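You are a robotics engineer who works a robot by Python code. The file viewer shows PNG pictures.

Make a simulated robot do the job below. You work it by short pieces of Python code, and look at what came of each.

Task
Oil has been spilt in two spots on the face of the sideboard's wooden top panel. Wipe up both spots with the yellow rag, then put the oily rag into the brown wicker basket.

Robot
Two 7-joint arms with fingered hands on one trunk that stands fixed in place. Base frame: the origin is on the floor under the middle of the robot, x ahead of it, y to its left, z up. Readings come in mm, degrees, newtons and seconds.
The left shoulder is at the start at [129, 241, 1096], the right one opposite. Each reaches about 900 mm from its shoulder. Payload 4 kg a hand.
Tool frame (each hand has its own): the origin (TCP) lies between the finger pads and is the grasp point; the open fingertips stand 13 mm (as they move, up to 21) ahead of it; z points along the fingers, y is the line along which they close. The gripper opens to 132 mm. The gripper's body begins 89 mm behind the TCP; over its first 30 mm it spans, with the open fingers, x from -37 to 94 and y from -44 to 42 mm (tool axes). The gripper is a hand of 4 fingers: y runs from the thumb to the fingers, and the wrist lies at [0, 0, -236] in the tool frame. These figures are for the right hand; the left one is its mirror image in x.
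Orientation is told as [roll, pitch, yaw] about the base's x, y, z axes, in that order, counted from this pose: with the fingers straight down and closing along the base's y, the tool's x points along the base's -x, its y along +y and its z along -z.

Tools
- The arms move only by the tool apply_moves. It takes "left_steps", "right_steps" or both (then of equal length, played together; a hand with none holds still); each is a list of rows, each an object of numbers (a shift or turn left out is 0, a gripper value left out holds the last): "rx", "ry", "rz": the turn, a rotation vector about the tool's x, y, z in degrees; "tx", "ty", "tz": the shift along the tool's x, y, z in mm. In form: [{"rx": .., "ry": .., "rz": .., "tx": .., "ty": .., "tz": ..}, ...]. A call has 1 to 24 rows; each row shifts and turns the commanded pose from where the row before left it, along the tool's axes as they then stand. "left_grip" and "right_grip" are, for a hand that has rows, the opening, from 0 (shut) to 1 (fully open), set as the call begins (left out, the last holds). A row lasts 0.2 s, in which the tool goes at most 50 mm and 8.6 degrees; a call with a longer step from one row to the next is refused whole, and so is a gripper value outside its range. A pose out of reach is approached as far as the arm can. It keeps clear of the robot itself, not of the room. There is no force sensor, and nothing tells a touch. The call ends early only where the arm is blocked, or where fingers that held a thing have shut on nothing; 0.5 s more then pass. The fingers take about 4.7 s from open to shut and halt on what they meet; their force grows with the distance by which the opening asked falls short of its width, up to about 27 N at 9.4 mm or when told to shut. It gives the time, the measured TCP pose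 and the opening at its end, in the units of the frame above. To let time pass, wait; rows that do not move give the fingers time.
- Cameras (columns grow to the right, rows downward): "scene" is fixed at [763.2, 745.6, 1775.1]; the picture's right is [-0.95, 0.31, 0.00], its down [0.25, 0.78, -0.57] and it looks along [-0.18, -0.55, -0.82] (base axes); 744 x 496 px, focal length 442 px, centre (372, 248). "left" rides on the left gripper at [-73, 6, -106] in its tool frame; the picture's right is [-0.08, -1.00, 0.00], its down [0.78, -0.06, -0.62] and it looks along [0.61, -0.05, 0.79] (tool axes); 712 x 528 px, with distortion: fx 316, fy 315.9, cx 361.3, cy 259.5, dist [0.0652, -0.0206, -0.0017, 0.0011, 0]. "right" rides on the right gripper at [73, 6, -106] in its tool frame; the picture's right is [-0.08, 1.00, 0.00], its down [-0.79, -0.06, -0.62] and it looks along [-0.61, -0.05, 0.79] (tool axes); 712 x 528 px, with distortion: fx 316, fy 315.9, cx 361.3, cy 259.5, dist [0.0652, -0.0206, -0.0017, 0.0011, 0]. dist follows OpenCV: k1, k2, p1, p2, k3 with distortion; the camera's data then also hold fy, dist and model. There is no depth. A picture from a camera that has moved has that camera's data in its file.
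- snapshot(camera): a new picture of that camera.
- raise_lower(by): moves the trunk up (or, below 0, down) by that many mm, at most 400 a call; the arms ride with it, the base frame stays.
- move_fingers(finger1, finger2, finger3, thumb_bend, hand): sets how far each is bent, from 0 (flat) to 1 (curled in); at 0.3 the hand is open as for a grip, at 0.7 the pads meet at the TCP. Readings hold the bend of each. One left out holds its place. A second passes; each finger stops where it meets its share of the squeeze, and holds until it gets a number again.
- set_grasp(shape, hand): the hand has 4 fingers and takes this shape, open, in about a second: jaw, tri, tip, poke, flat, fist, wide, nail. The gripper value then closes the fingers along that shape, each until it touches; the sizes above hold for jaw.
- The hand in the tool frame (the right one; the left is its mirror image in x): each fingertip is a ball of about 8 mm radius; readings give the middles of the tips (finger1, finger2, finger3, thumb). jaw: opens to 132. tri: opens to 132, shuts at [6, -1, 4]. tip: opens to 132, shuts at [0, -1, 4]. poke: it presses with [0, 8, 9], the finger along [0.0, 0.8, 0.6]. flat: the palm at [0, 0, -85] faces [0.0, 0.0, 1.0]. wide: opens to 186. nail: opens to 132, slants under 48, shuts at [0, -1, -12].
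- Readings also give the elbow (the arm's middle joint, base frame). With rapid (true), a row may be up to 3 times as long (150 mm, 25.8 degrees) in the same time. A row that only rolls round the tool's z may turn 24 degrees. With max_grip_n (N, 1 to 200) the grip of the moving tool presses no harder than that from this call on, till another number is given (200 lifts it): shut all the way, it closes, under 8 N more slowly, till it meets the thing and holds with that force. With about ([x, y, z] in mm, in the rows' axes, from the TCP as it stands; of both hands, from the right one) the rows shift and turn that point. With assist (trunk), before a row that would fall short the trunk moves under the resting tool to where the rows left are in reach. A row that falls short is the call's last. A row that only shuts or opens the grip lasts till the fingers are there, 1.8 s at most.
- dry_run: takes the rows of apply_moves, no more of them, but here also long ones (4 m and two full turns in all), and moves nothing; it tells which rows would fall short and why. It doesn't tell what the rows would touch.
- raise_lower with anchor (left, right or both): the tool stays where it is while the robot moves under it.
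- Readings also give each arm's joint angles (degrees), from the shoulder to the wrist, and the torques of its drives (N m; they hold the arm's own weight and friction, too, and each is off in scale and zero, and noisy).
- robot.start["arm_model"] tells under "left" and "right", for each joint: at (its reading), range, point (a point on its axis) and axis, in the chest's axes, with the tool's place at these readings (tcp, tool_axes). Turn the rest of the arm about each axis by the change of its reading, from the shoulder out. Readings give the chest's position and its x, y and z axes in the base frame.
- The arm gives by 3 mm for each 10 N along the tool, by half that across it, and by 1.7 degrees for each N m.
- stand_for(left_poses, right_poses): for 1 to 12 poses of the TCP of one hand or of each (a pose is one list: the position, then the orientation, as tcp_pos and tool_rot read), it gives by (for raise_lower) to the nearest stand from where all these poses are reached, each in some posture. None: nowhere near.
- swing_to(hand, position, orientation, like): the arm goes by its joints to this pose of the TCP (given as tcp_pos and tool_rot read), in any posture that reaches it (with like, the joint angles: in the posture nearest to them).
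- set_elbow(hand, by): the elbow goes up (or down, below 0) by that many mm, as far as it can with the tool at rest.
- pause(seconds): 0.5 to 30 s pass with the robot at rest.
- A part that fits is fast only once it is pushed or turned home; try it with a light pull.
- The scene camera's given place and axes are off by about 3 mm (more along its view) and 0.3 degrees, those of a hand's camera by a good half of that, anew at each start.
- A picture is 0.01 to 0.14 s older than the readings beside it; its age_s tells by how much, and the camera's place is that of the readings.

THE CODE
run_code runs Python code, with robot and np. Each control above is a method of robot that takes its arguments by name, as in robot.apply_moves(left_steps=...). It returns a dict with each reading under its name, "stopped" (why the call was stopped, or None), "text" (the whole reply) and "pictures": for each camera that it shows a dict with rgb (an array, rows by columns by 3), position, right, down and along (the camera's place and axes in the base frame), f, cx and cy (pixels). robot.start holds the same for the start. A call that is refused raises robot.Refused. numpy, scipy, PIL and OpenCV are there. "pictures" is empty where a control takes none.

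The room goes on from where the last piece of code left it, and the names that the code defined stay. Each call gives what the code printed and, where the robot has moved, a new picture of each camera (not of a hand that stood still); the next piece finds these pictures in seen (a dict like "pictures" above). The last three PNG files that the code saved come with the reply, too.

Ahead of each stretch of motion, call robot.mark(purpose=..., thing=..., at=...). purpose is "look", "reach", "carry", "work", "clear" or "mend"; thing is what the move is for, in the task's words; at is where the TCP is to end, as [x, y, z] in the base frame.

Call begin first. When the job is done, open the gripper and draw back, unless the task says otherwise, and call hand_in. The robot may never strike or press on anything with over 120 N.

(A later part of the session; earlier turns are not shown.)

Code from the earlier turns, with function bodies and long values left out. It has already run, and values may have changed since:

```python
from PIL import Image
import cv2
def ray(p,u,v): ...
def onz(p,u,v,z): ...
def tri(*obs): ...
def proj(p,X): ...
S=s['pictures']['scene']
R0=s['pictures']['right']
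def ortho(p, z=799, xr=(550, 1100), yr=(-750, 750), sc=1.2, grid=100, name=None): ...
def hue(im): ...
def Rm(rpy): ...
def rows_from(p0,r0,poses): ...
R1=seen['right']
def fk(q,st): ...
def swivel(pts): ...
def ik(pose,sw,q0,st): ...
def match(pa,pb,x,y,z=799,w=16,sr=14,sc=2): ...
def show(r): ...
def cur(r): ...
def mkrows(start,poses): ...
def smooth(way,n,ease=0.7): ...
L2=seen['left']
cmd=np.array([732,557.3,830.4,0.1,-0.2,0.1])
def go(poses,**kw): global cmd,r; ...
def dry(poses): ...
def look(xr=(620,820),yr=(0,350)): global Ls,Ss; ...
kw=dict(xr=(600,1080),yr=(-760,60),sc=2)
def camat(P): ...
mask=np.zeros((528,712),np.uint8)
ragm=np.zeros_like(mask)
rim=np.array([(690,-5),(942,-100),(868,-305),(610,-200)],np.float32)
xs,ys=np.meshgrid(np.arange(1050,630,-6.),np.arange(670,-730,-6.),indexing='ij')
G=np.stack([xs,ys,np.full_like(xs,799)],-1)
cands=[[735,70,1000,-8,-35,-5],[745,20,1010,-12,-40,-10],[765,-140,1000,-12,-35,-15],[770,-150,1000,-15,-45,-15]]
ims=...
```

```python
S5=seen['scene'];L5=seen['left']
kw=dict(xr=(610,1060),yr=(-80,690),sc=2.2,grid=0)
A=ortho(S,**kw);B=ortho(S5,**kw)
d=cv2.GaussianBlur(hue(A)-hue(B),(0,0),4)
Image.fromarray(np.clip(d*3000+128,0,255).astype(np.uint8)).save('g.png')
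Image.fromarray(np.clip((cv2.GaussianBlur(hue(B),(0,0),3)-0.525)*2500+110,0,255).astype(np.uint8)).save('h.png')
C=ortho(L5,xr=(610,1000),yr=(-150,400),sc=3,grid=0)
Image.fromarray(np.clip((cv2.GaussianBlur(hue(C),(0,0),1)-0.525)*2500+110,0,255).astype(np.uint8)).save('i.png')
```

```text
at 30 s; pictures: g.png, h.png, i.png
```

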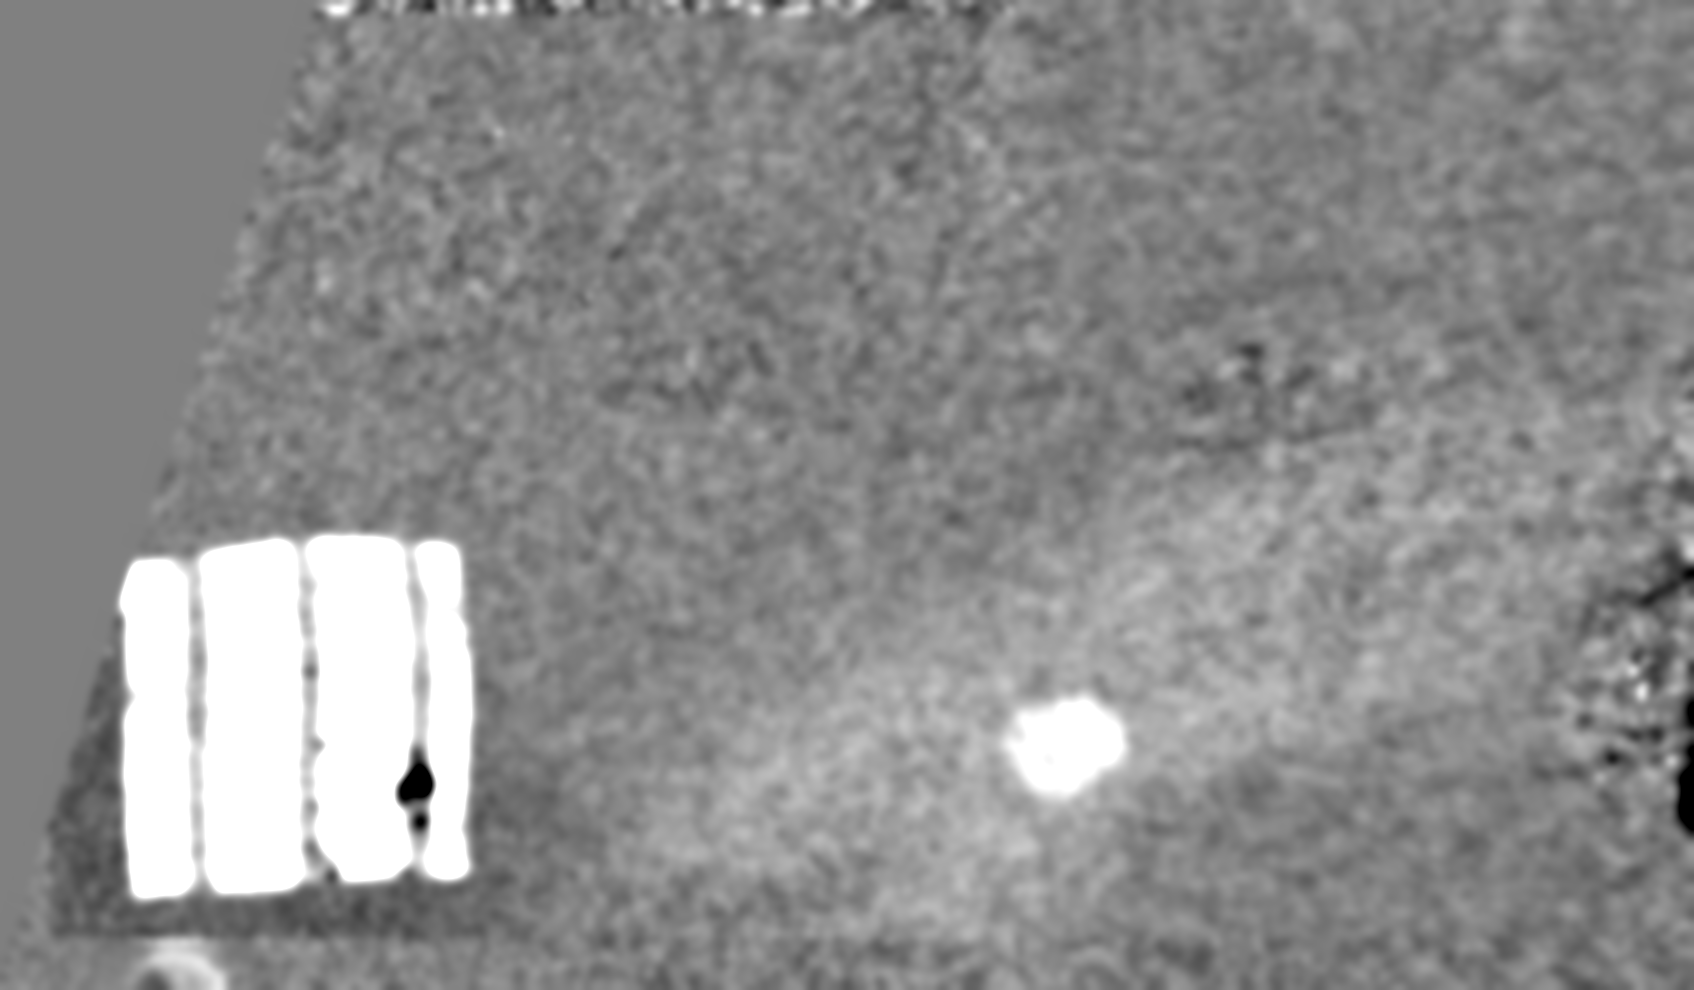

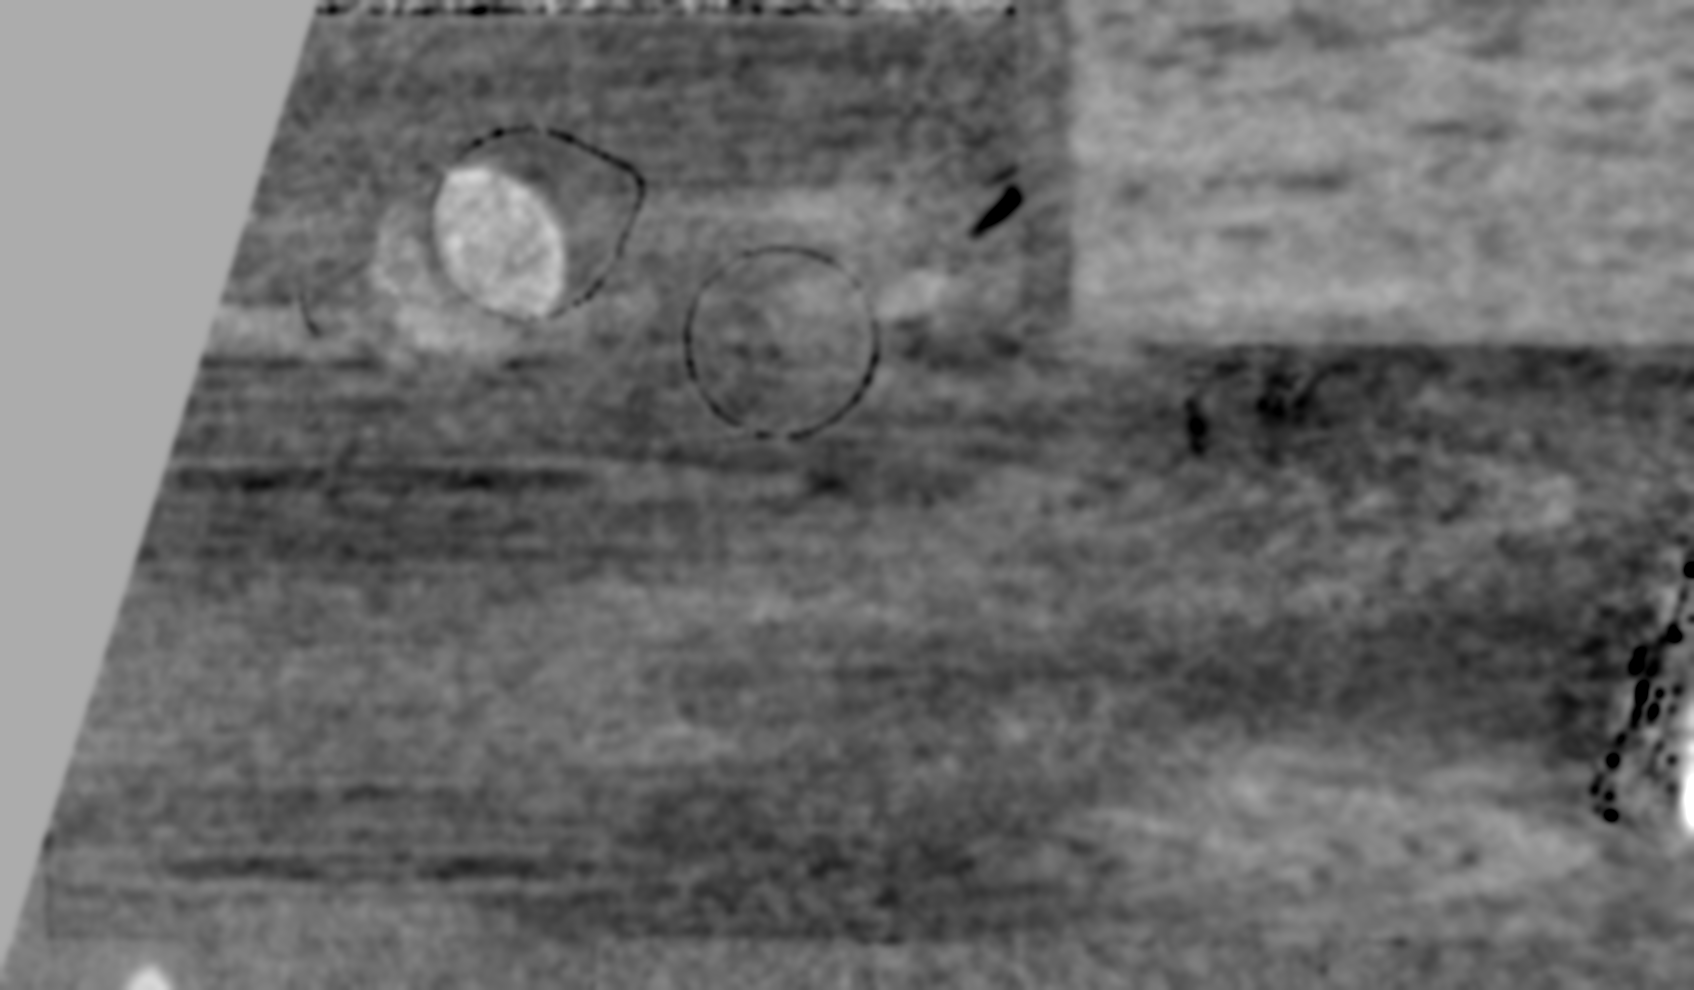

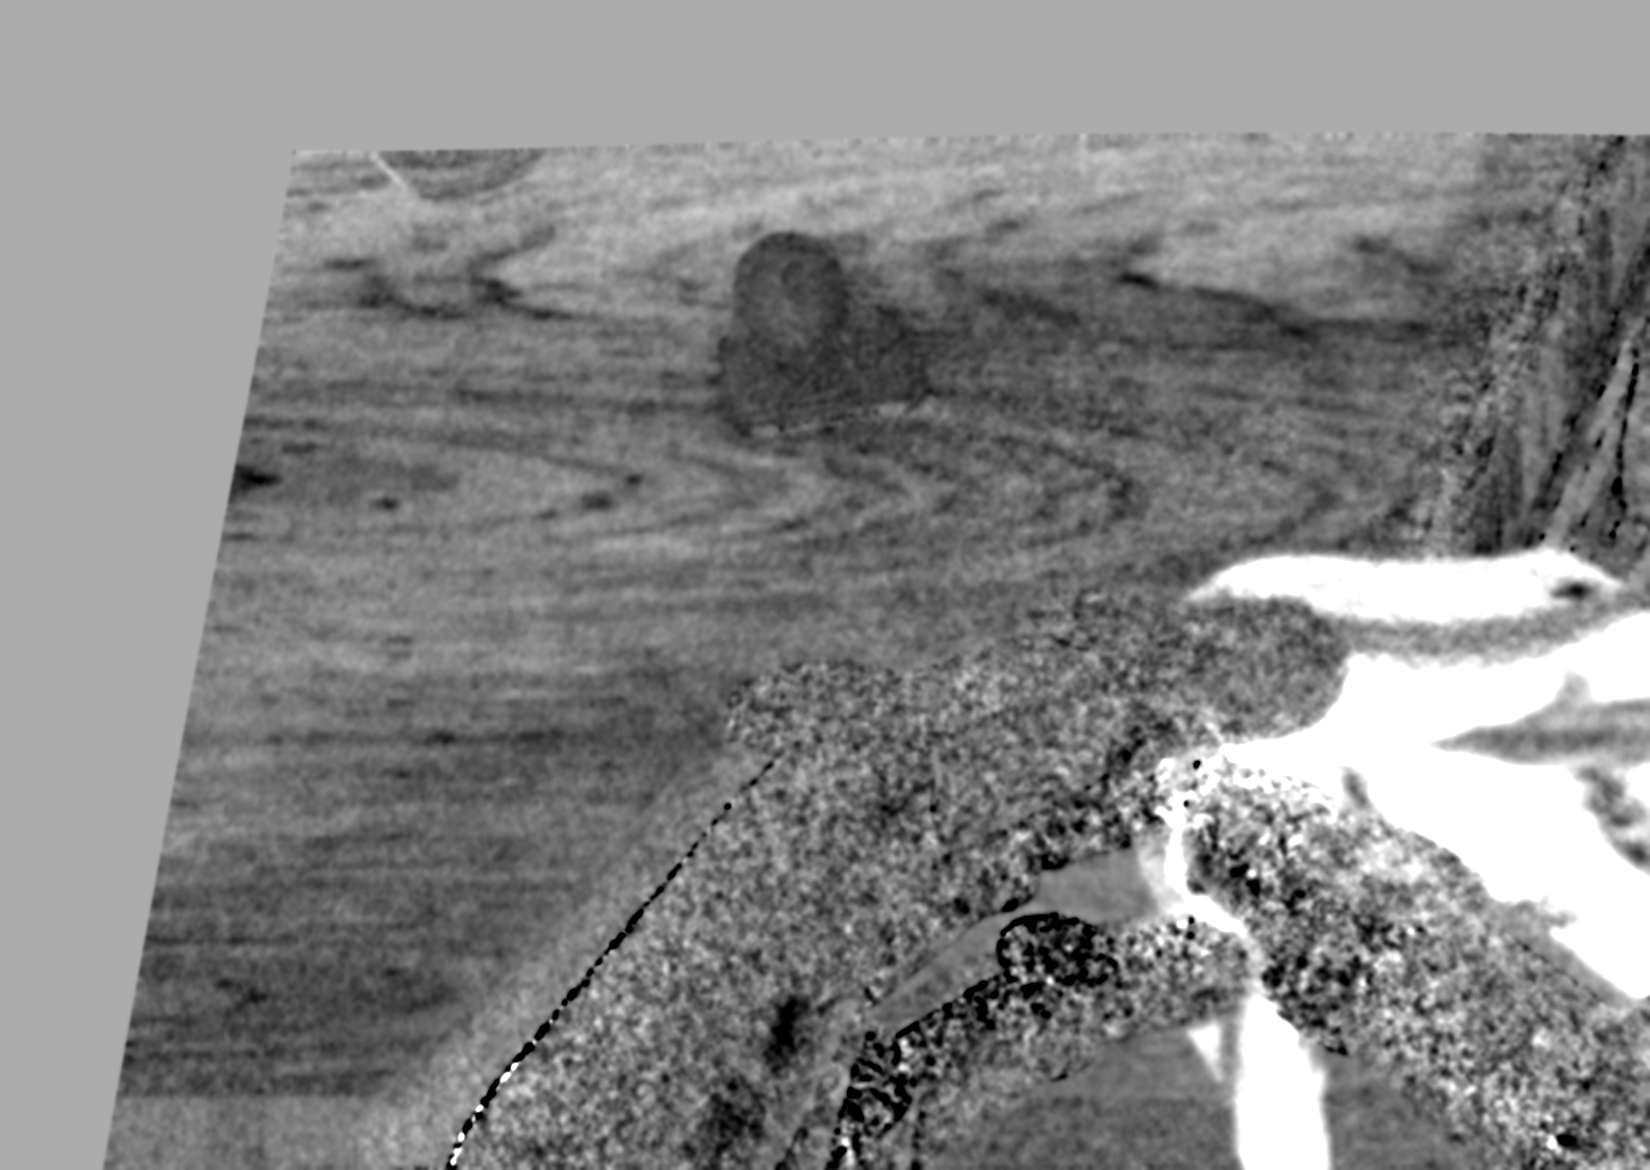

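```python
robot.mark(purpose="carry",thing="oily rag",at=[778,-138,1005])
go(smooth([cmd,[755,-30,1010,-11,-39,-10],[778,-138,1005,-14,-44,-15]],9));
```

```text
cmd [ 778. -138. 1005.  -14.  -44.  -15.]
33.0 stop None tcp [779.2, -136.9, 1005.5] [-14.1, -44.1, -15.1] open 7.5 [0.79, 0.73, 0.79, 0.62]
  tips [[-23.8, -12.8, -2.4], [0.3, 0.4, 5.0], [22.6, -13.4, -2.0], [0.4, -18.0, 0.0]]
  q [153.5, 2.3, 65.6, 75.4, -81.2, -41.4, 147.1] tau [18.75, 3.62, 6.35, -5.52, -0.39, 0.75, 0.08] elbow [469.9, 225.9, 1206.5] chest [160.9, 0.1, 1038.2]
  ! left joints allow a turn about the tool's z of: [320.0, -50.0]
at 33 s; pictures: scene, left
```

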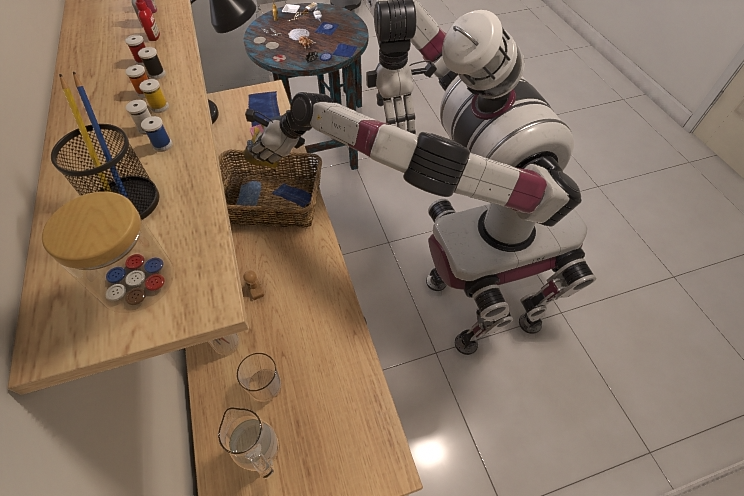

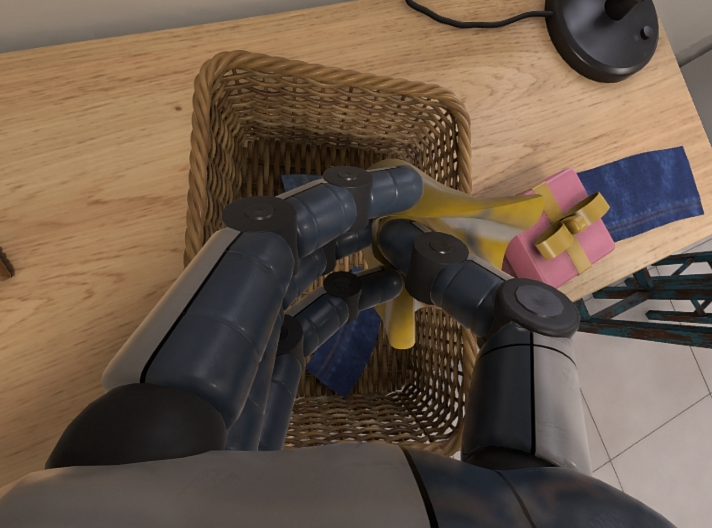

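```python
S6=seen['scene'];L6=seen['left']
kw=dict(xr=(610,1080),yr=(-760,160),sc=2)
C=ortho(L6,grid=0,**kw)
Image.fromarray(np.clip((cv2.GaussianBlur(hue(C),(0,0),1)-0.535)*1800+110,0,255).astype(np.uint8)).save('h.png')
ortho(L6,grid=50,name='g.png',**kw)
kw=dict(xr=(610,1100),yr=(150,720),sc=1.6,grid=50)
Image.fromarray(np.vstack([np.hstack([ortho(R0,**kw),ortho(S6,**kw)]),np.hstack([ortho(R1,**kw),ortho(L2,**kw)])])).save('i.png')
```

```text
at 33 s; pictures: h.png, g.png, i.png
```

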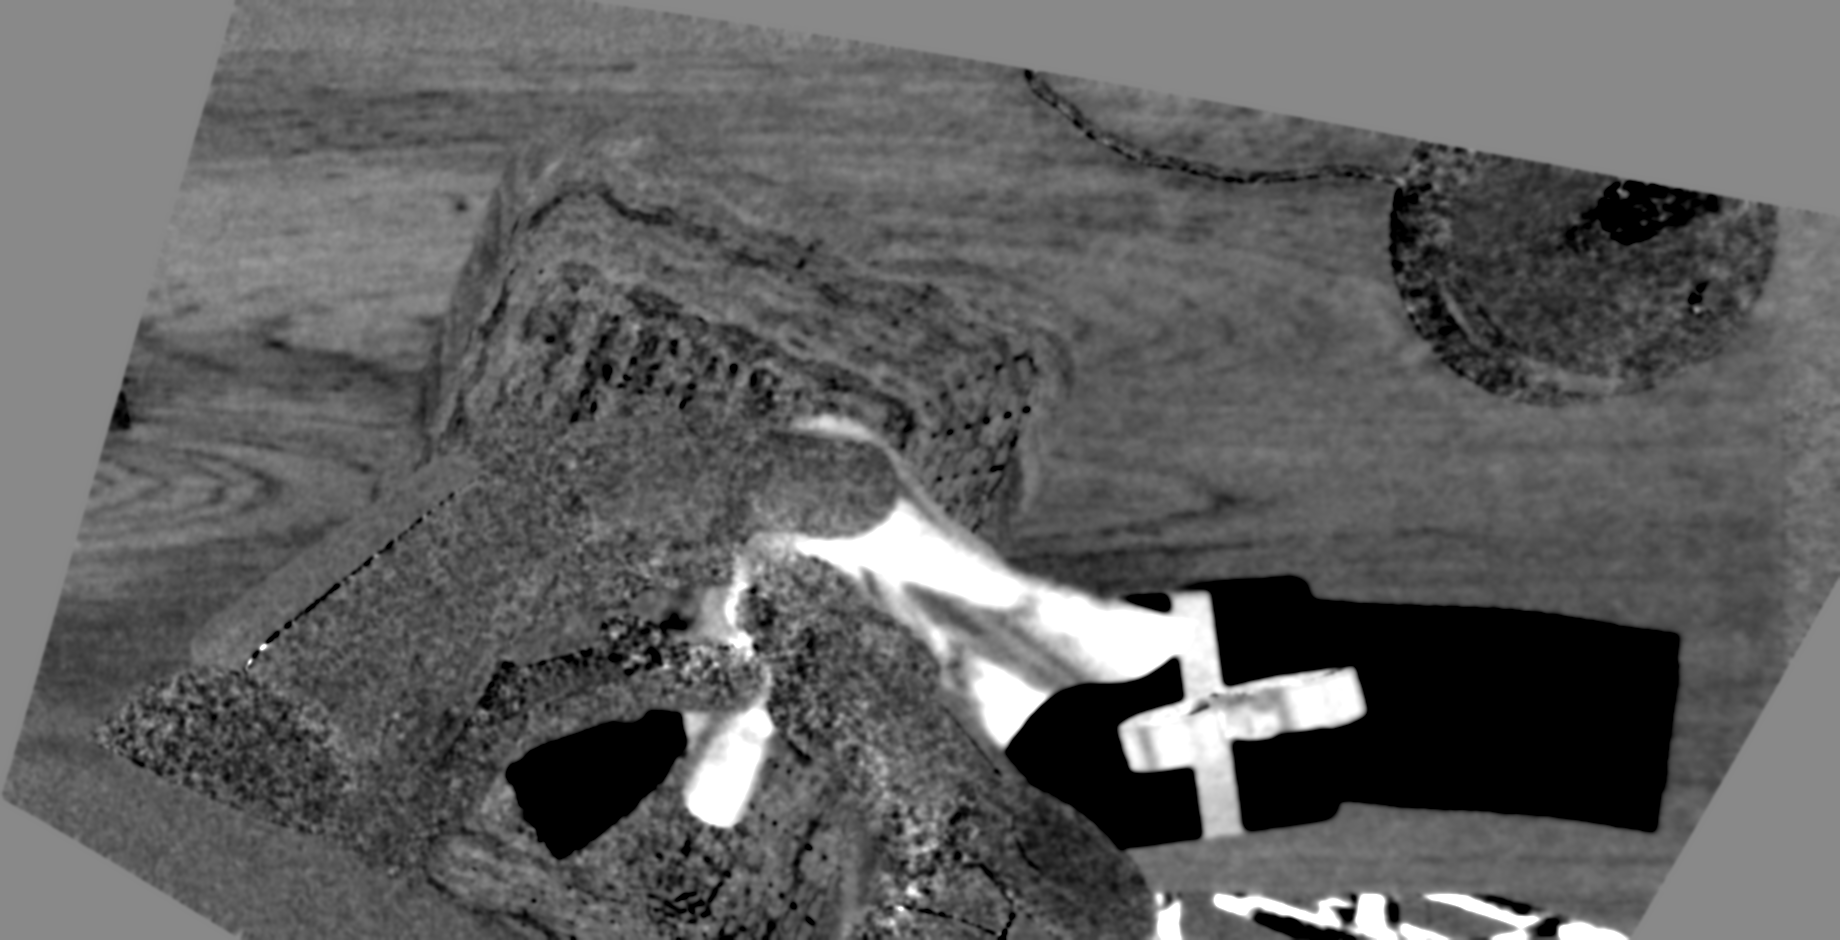

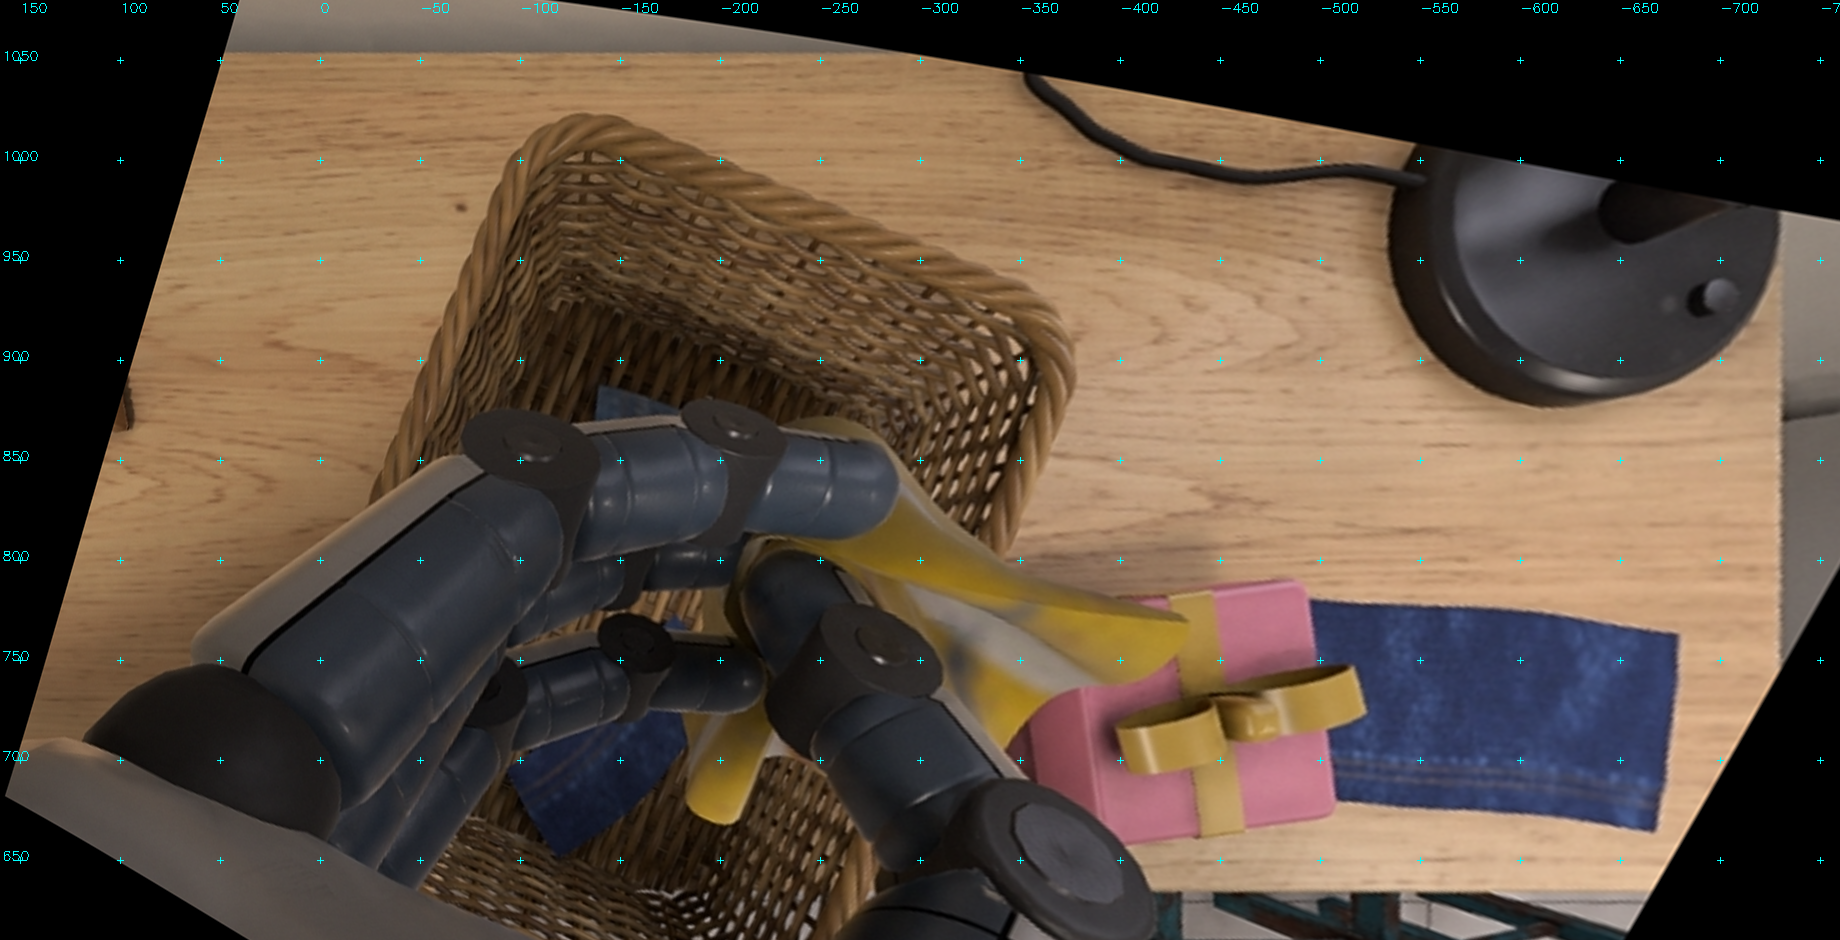

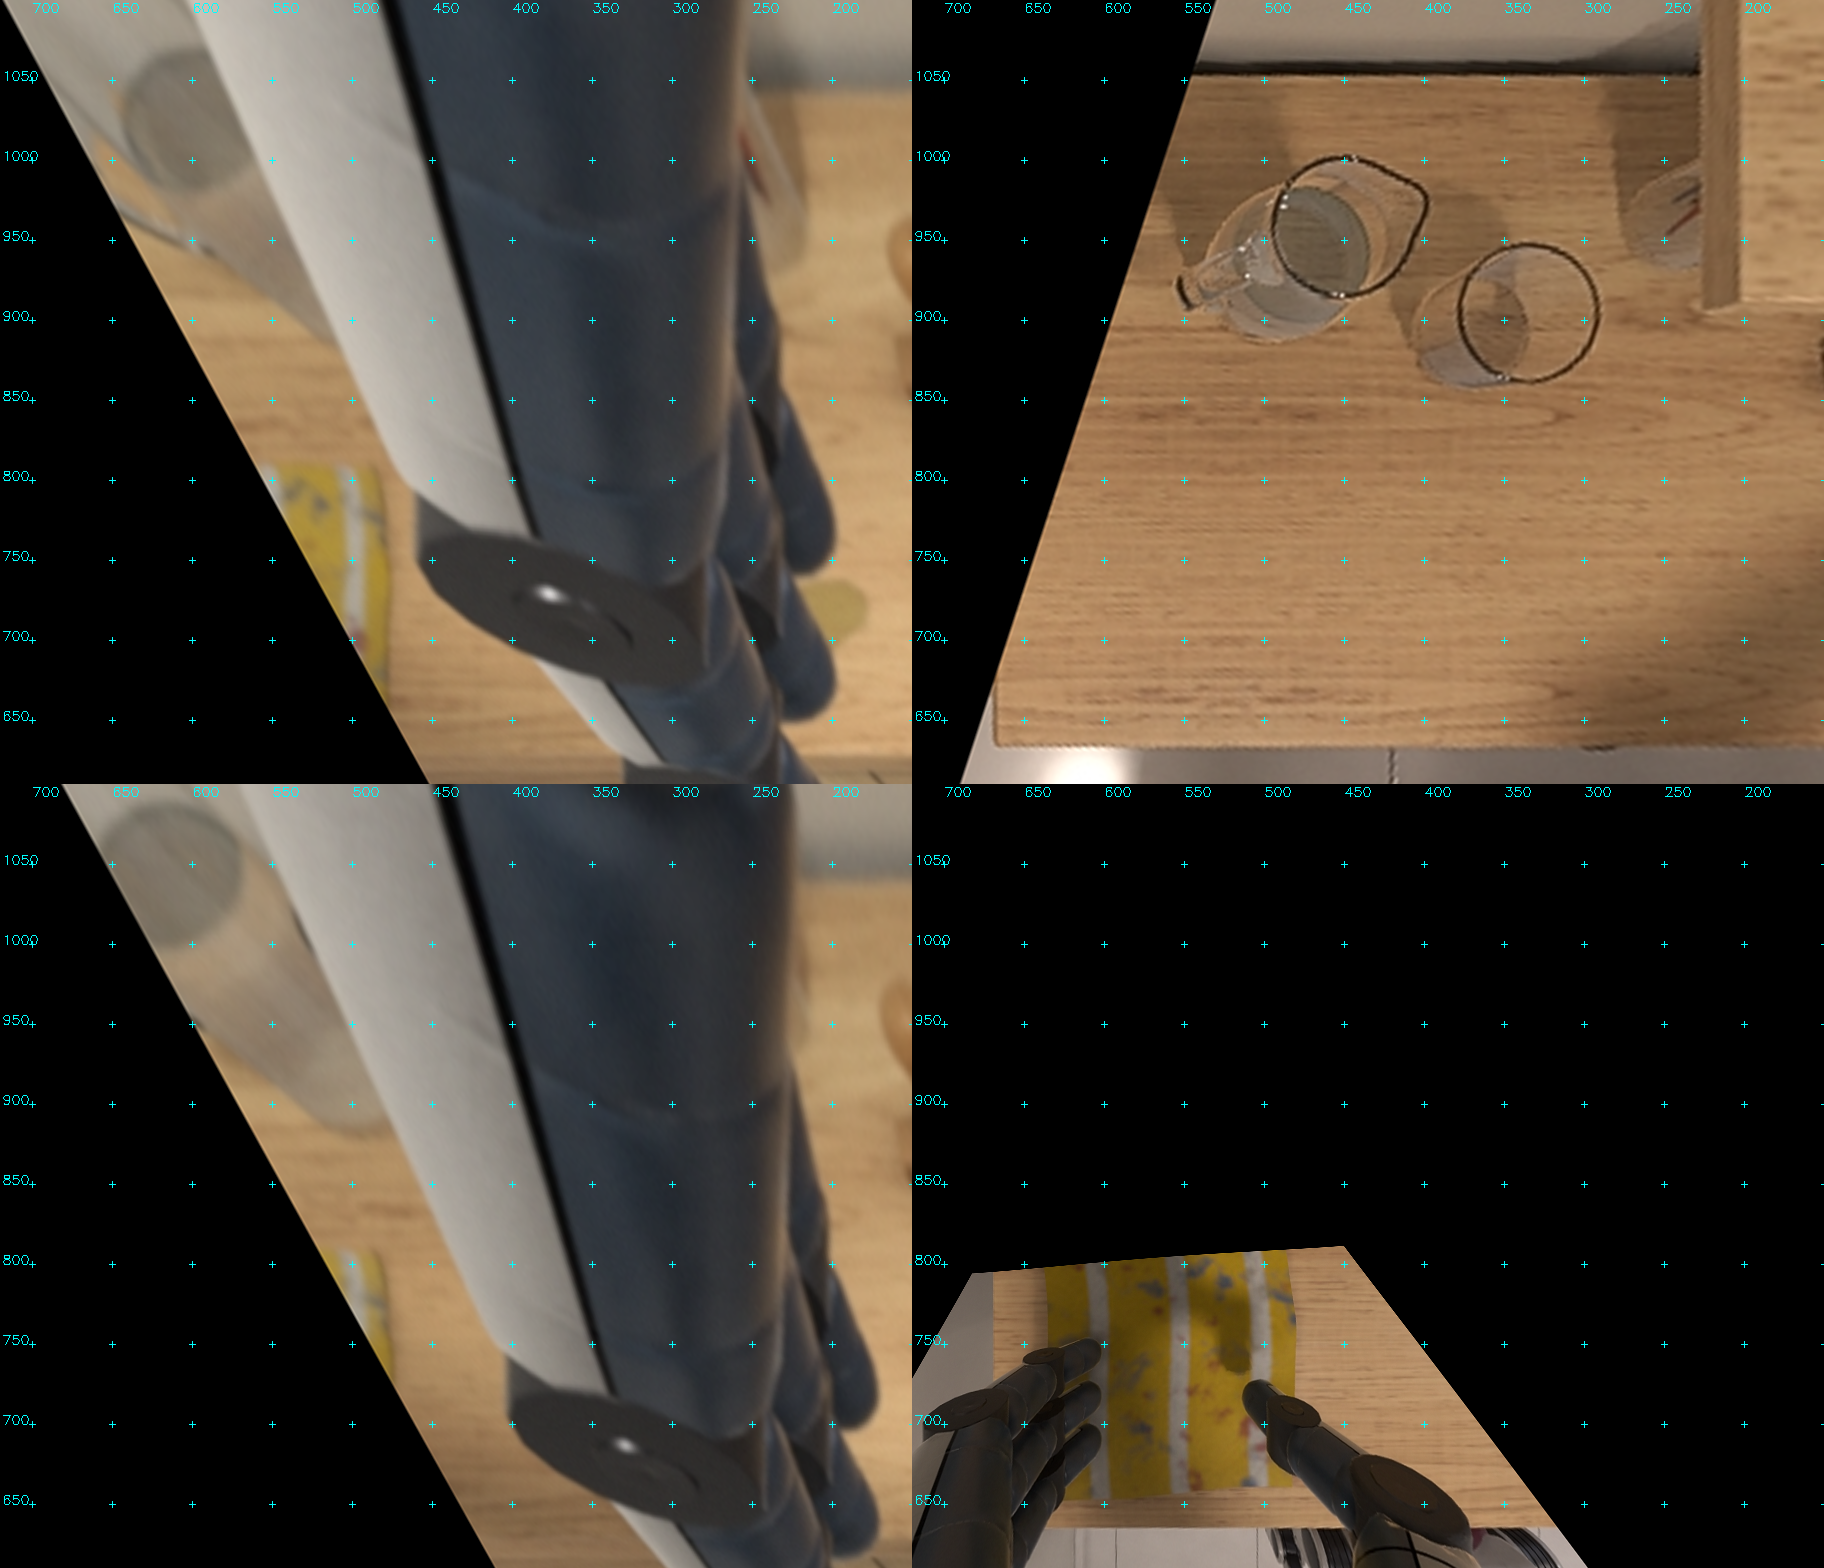

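```python
def hraw(p,c,k=1500): return cv2.resize(np.clip((hue(cv2.resize(p['rgb'],None,fx=2,fy=2,interpolation=cv2.INTER_CUBIC))-c)*k+110,0,255).astype(np.uint8),None,fx=1.2,fy=1.2)
Image.fromarray(hraw(S,0.53)).save('g.png');Image.fromarray(hraw(R0,0.555)).save('h.png')
R3=robot.snapshot(camera='right')['pictures']['right']
Image.fromarray(R3['rgb']).rotate(180).resize((1424,1056),Image.LANCZOS).save('i.png')
```

```text
at 33 s; pictures: g.png, h.png, i.png
```

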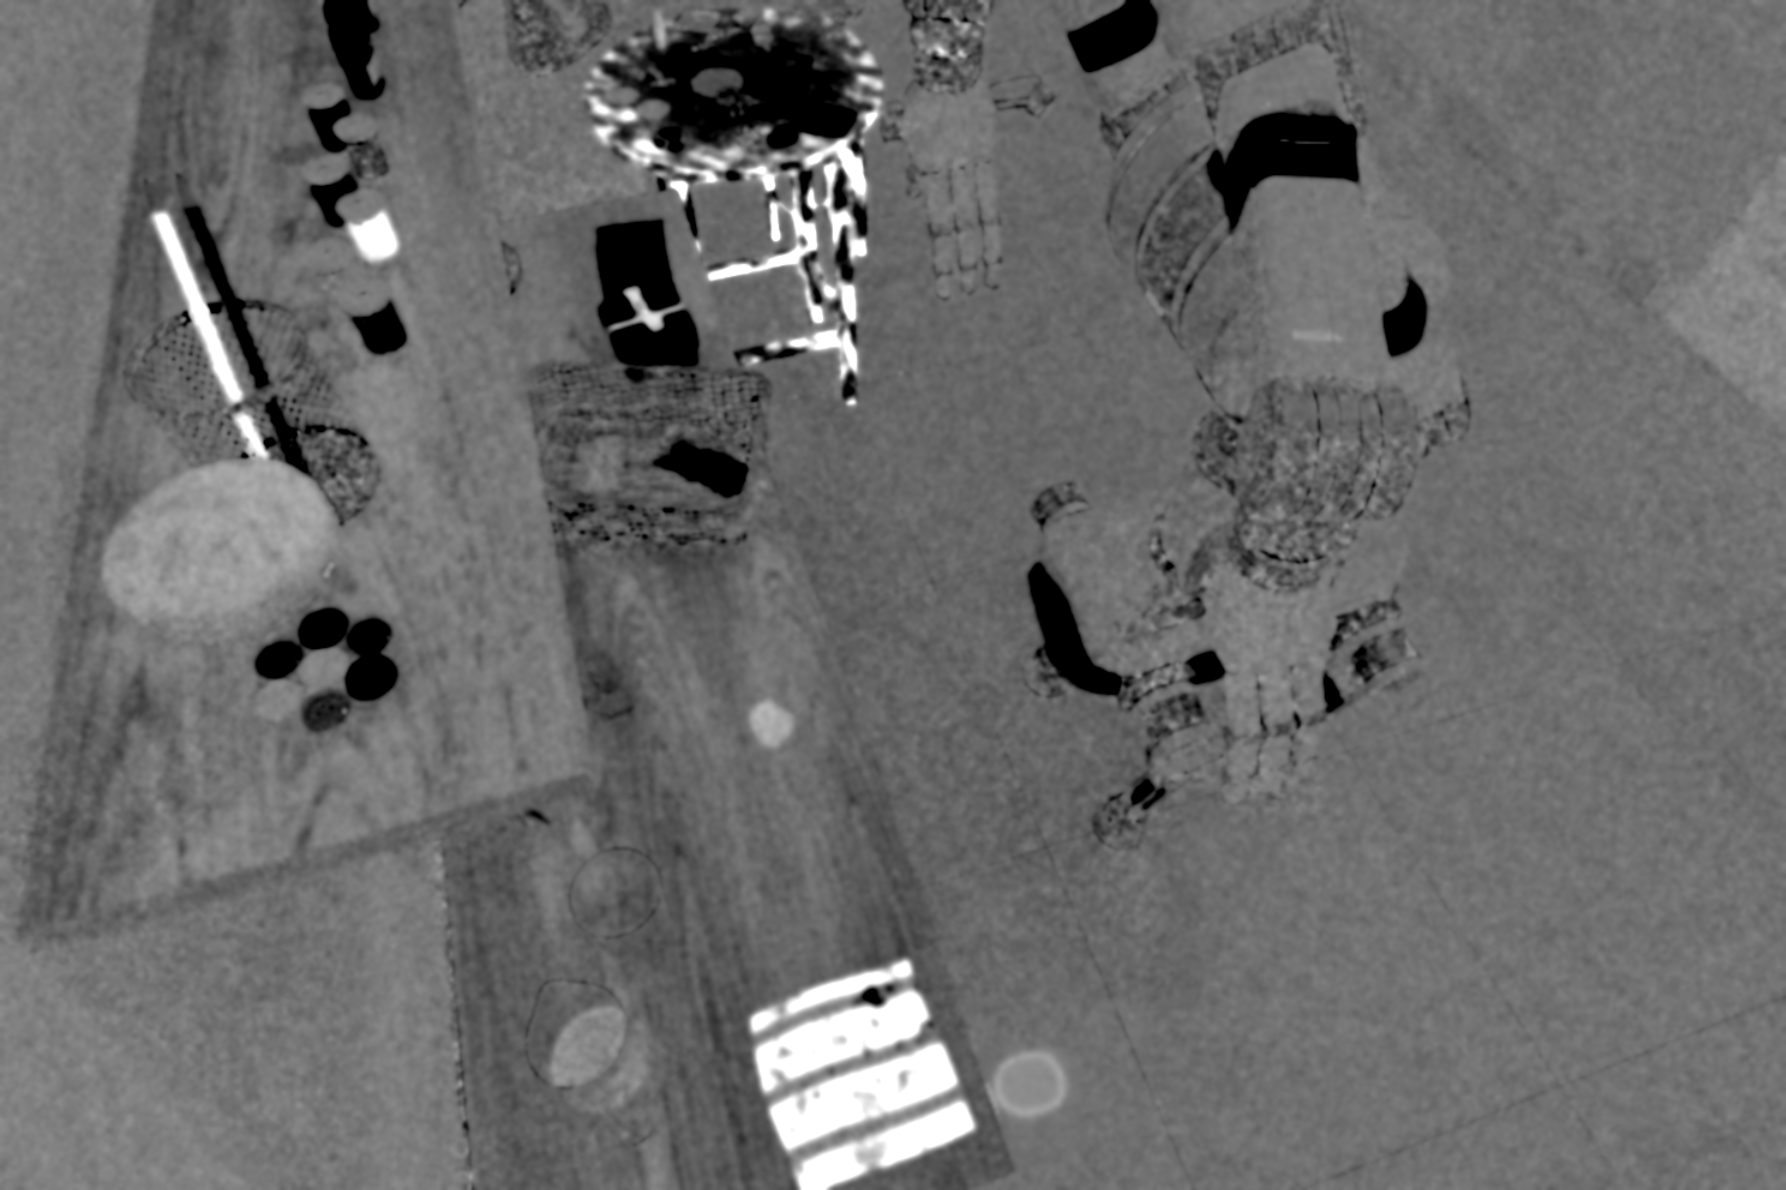

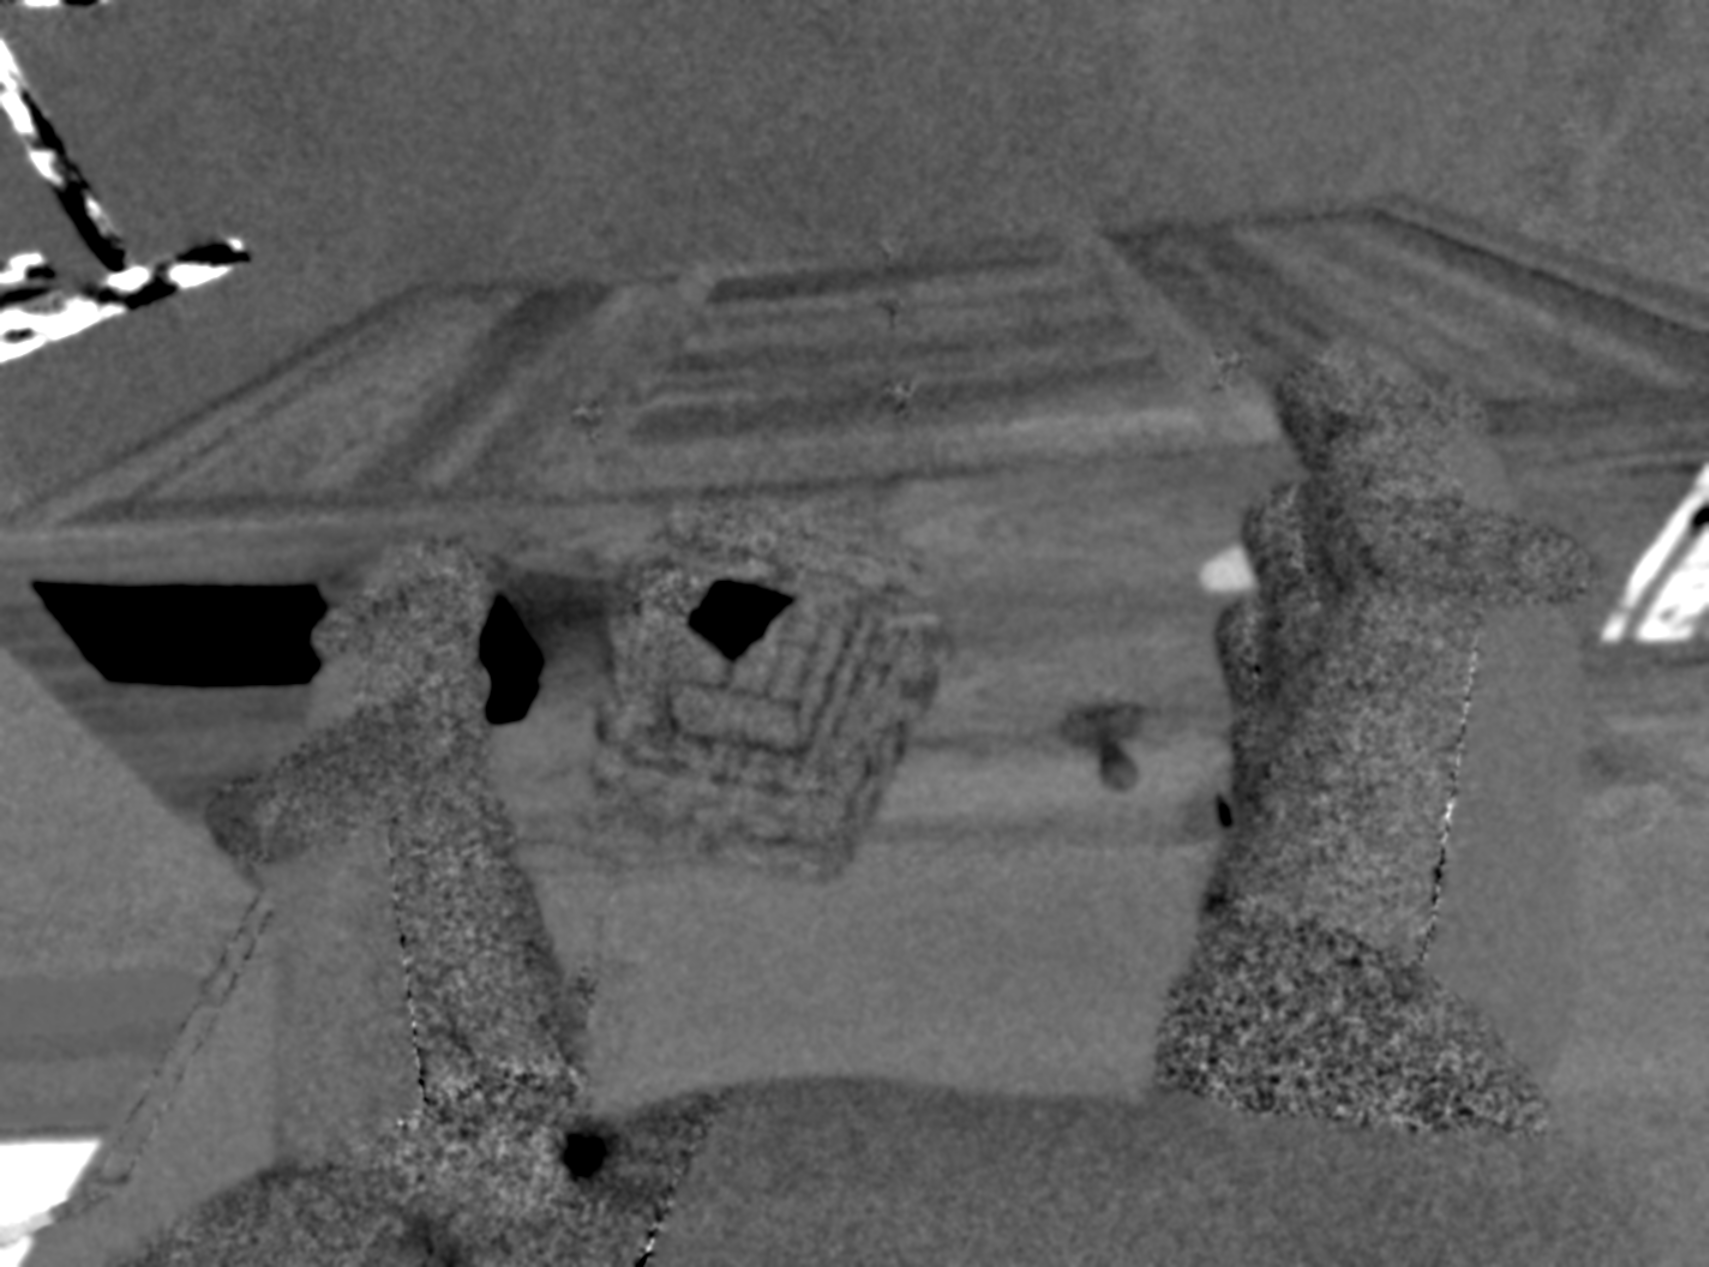

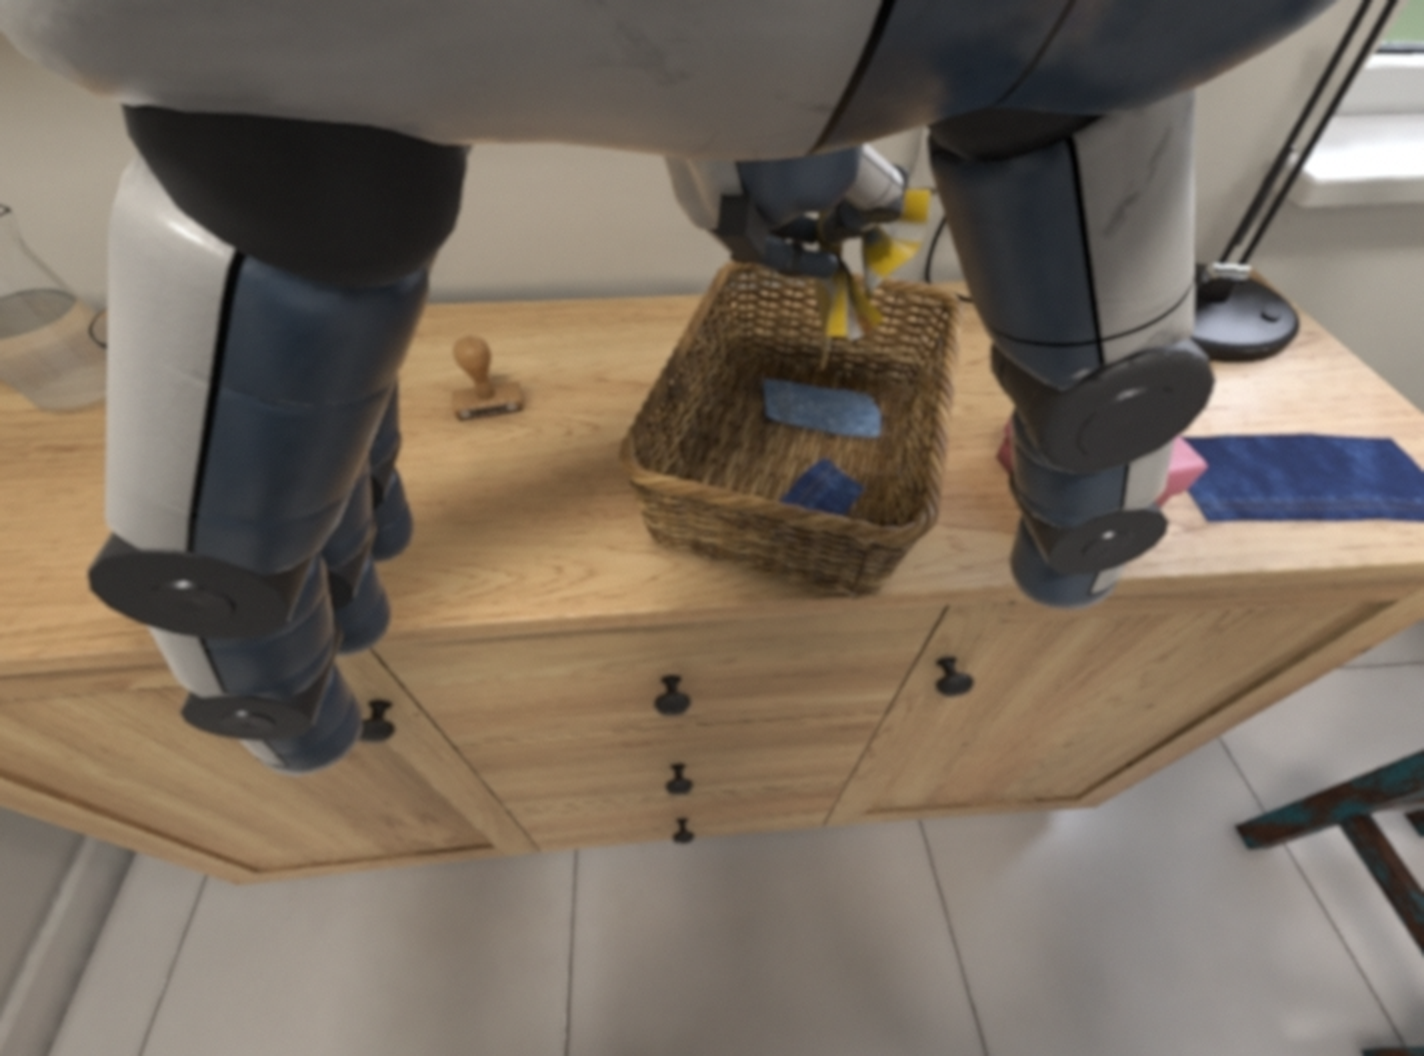

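```python
Pf=np.array([786,-138,888,-6,-27,-18.])
kw=dict(xr=(580,980),yr=(-350,50),sc=2,grid=50)
hp=[(x,y,z) for x in (-33,33) for y,z in ((42,10),(55,-15),(64,-45),(50,-90))]+[(0,-45,8),(0,-58,-15),(0,-66,-45),(60,0,-100)]
W=np.array([Pf[:3]+Rm(Pf[3:])@np.array(p,float) for p in hp]);print(W.round(0))
ims=[]
for p in (L6,S):
    im=ortho(p,z=890,**kw)
    for w in W: cv2.circle(im,(int((50-w[1])*2),int((980-w[0])*2)),4,(255,0,0) if w[2]<910 else (0,255,0),-1)
    ims.append(im)
Image.fromarray(np.hstack(ims)).save('g.png')
print(dry([Pf,[765,-115,960,-6,-30,-16],[690,40,1000,-4,-30,-8],[620,230,1000,0,-25,0]]))
```

```text
[[ 833. -110.  890.]
 [ 827.  -92.  911.]
 [ 819.  -77.  937.]
 [ 796.  -79.  978.]
 [ 777.  -92.  860.]
 [ 771.  -74.  881.]
 [ 763.  -59.  907.]
 [ 740.  -61.  948.]
 [ 773. -182.  885.]
 [ 760. -188.  907.]
 [ 745. -189.  934.]
 [ 695.  -98.  949.]]
every row is in reach
left fingertips at the last pose, as now bent (base frame): [[641.0, 218.0, 1012.0], [623.0, 231.0, 996.0], [599.0, 218.0, 992.0], [621.0, 214.0, 1000.0]]
at 33 s; pictures: scene, g.png
```

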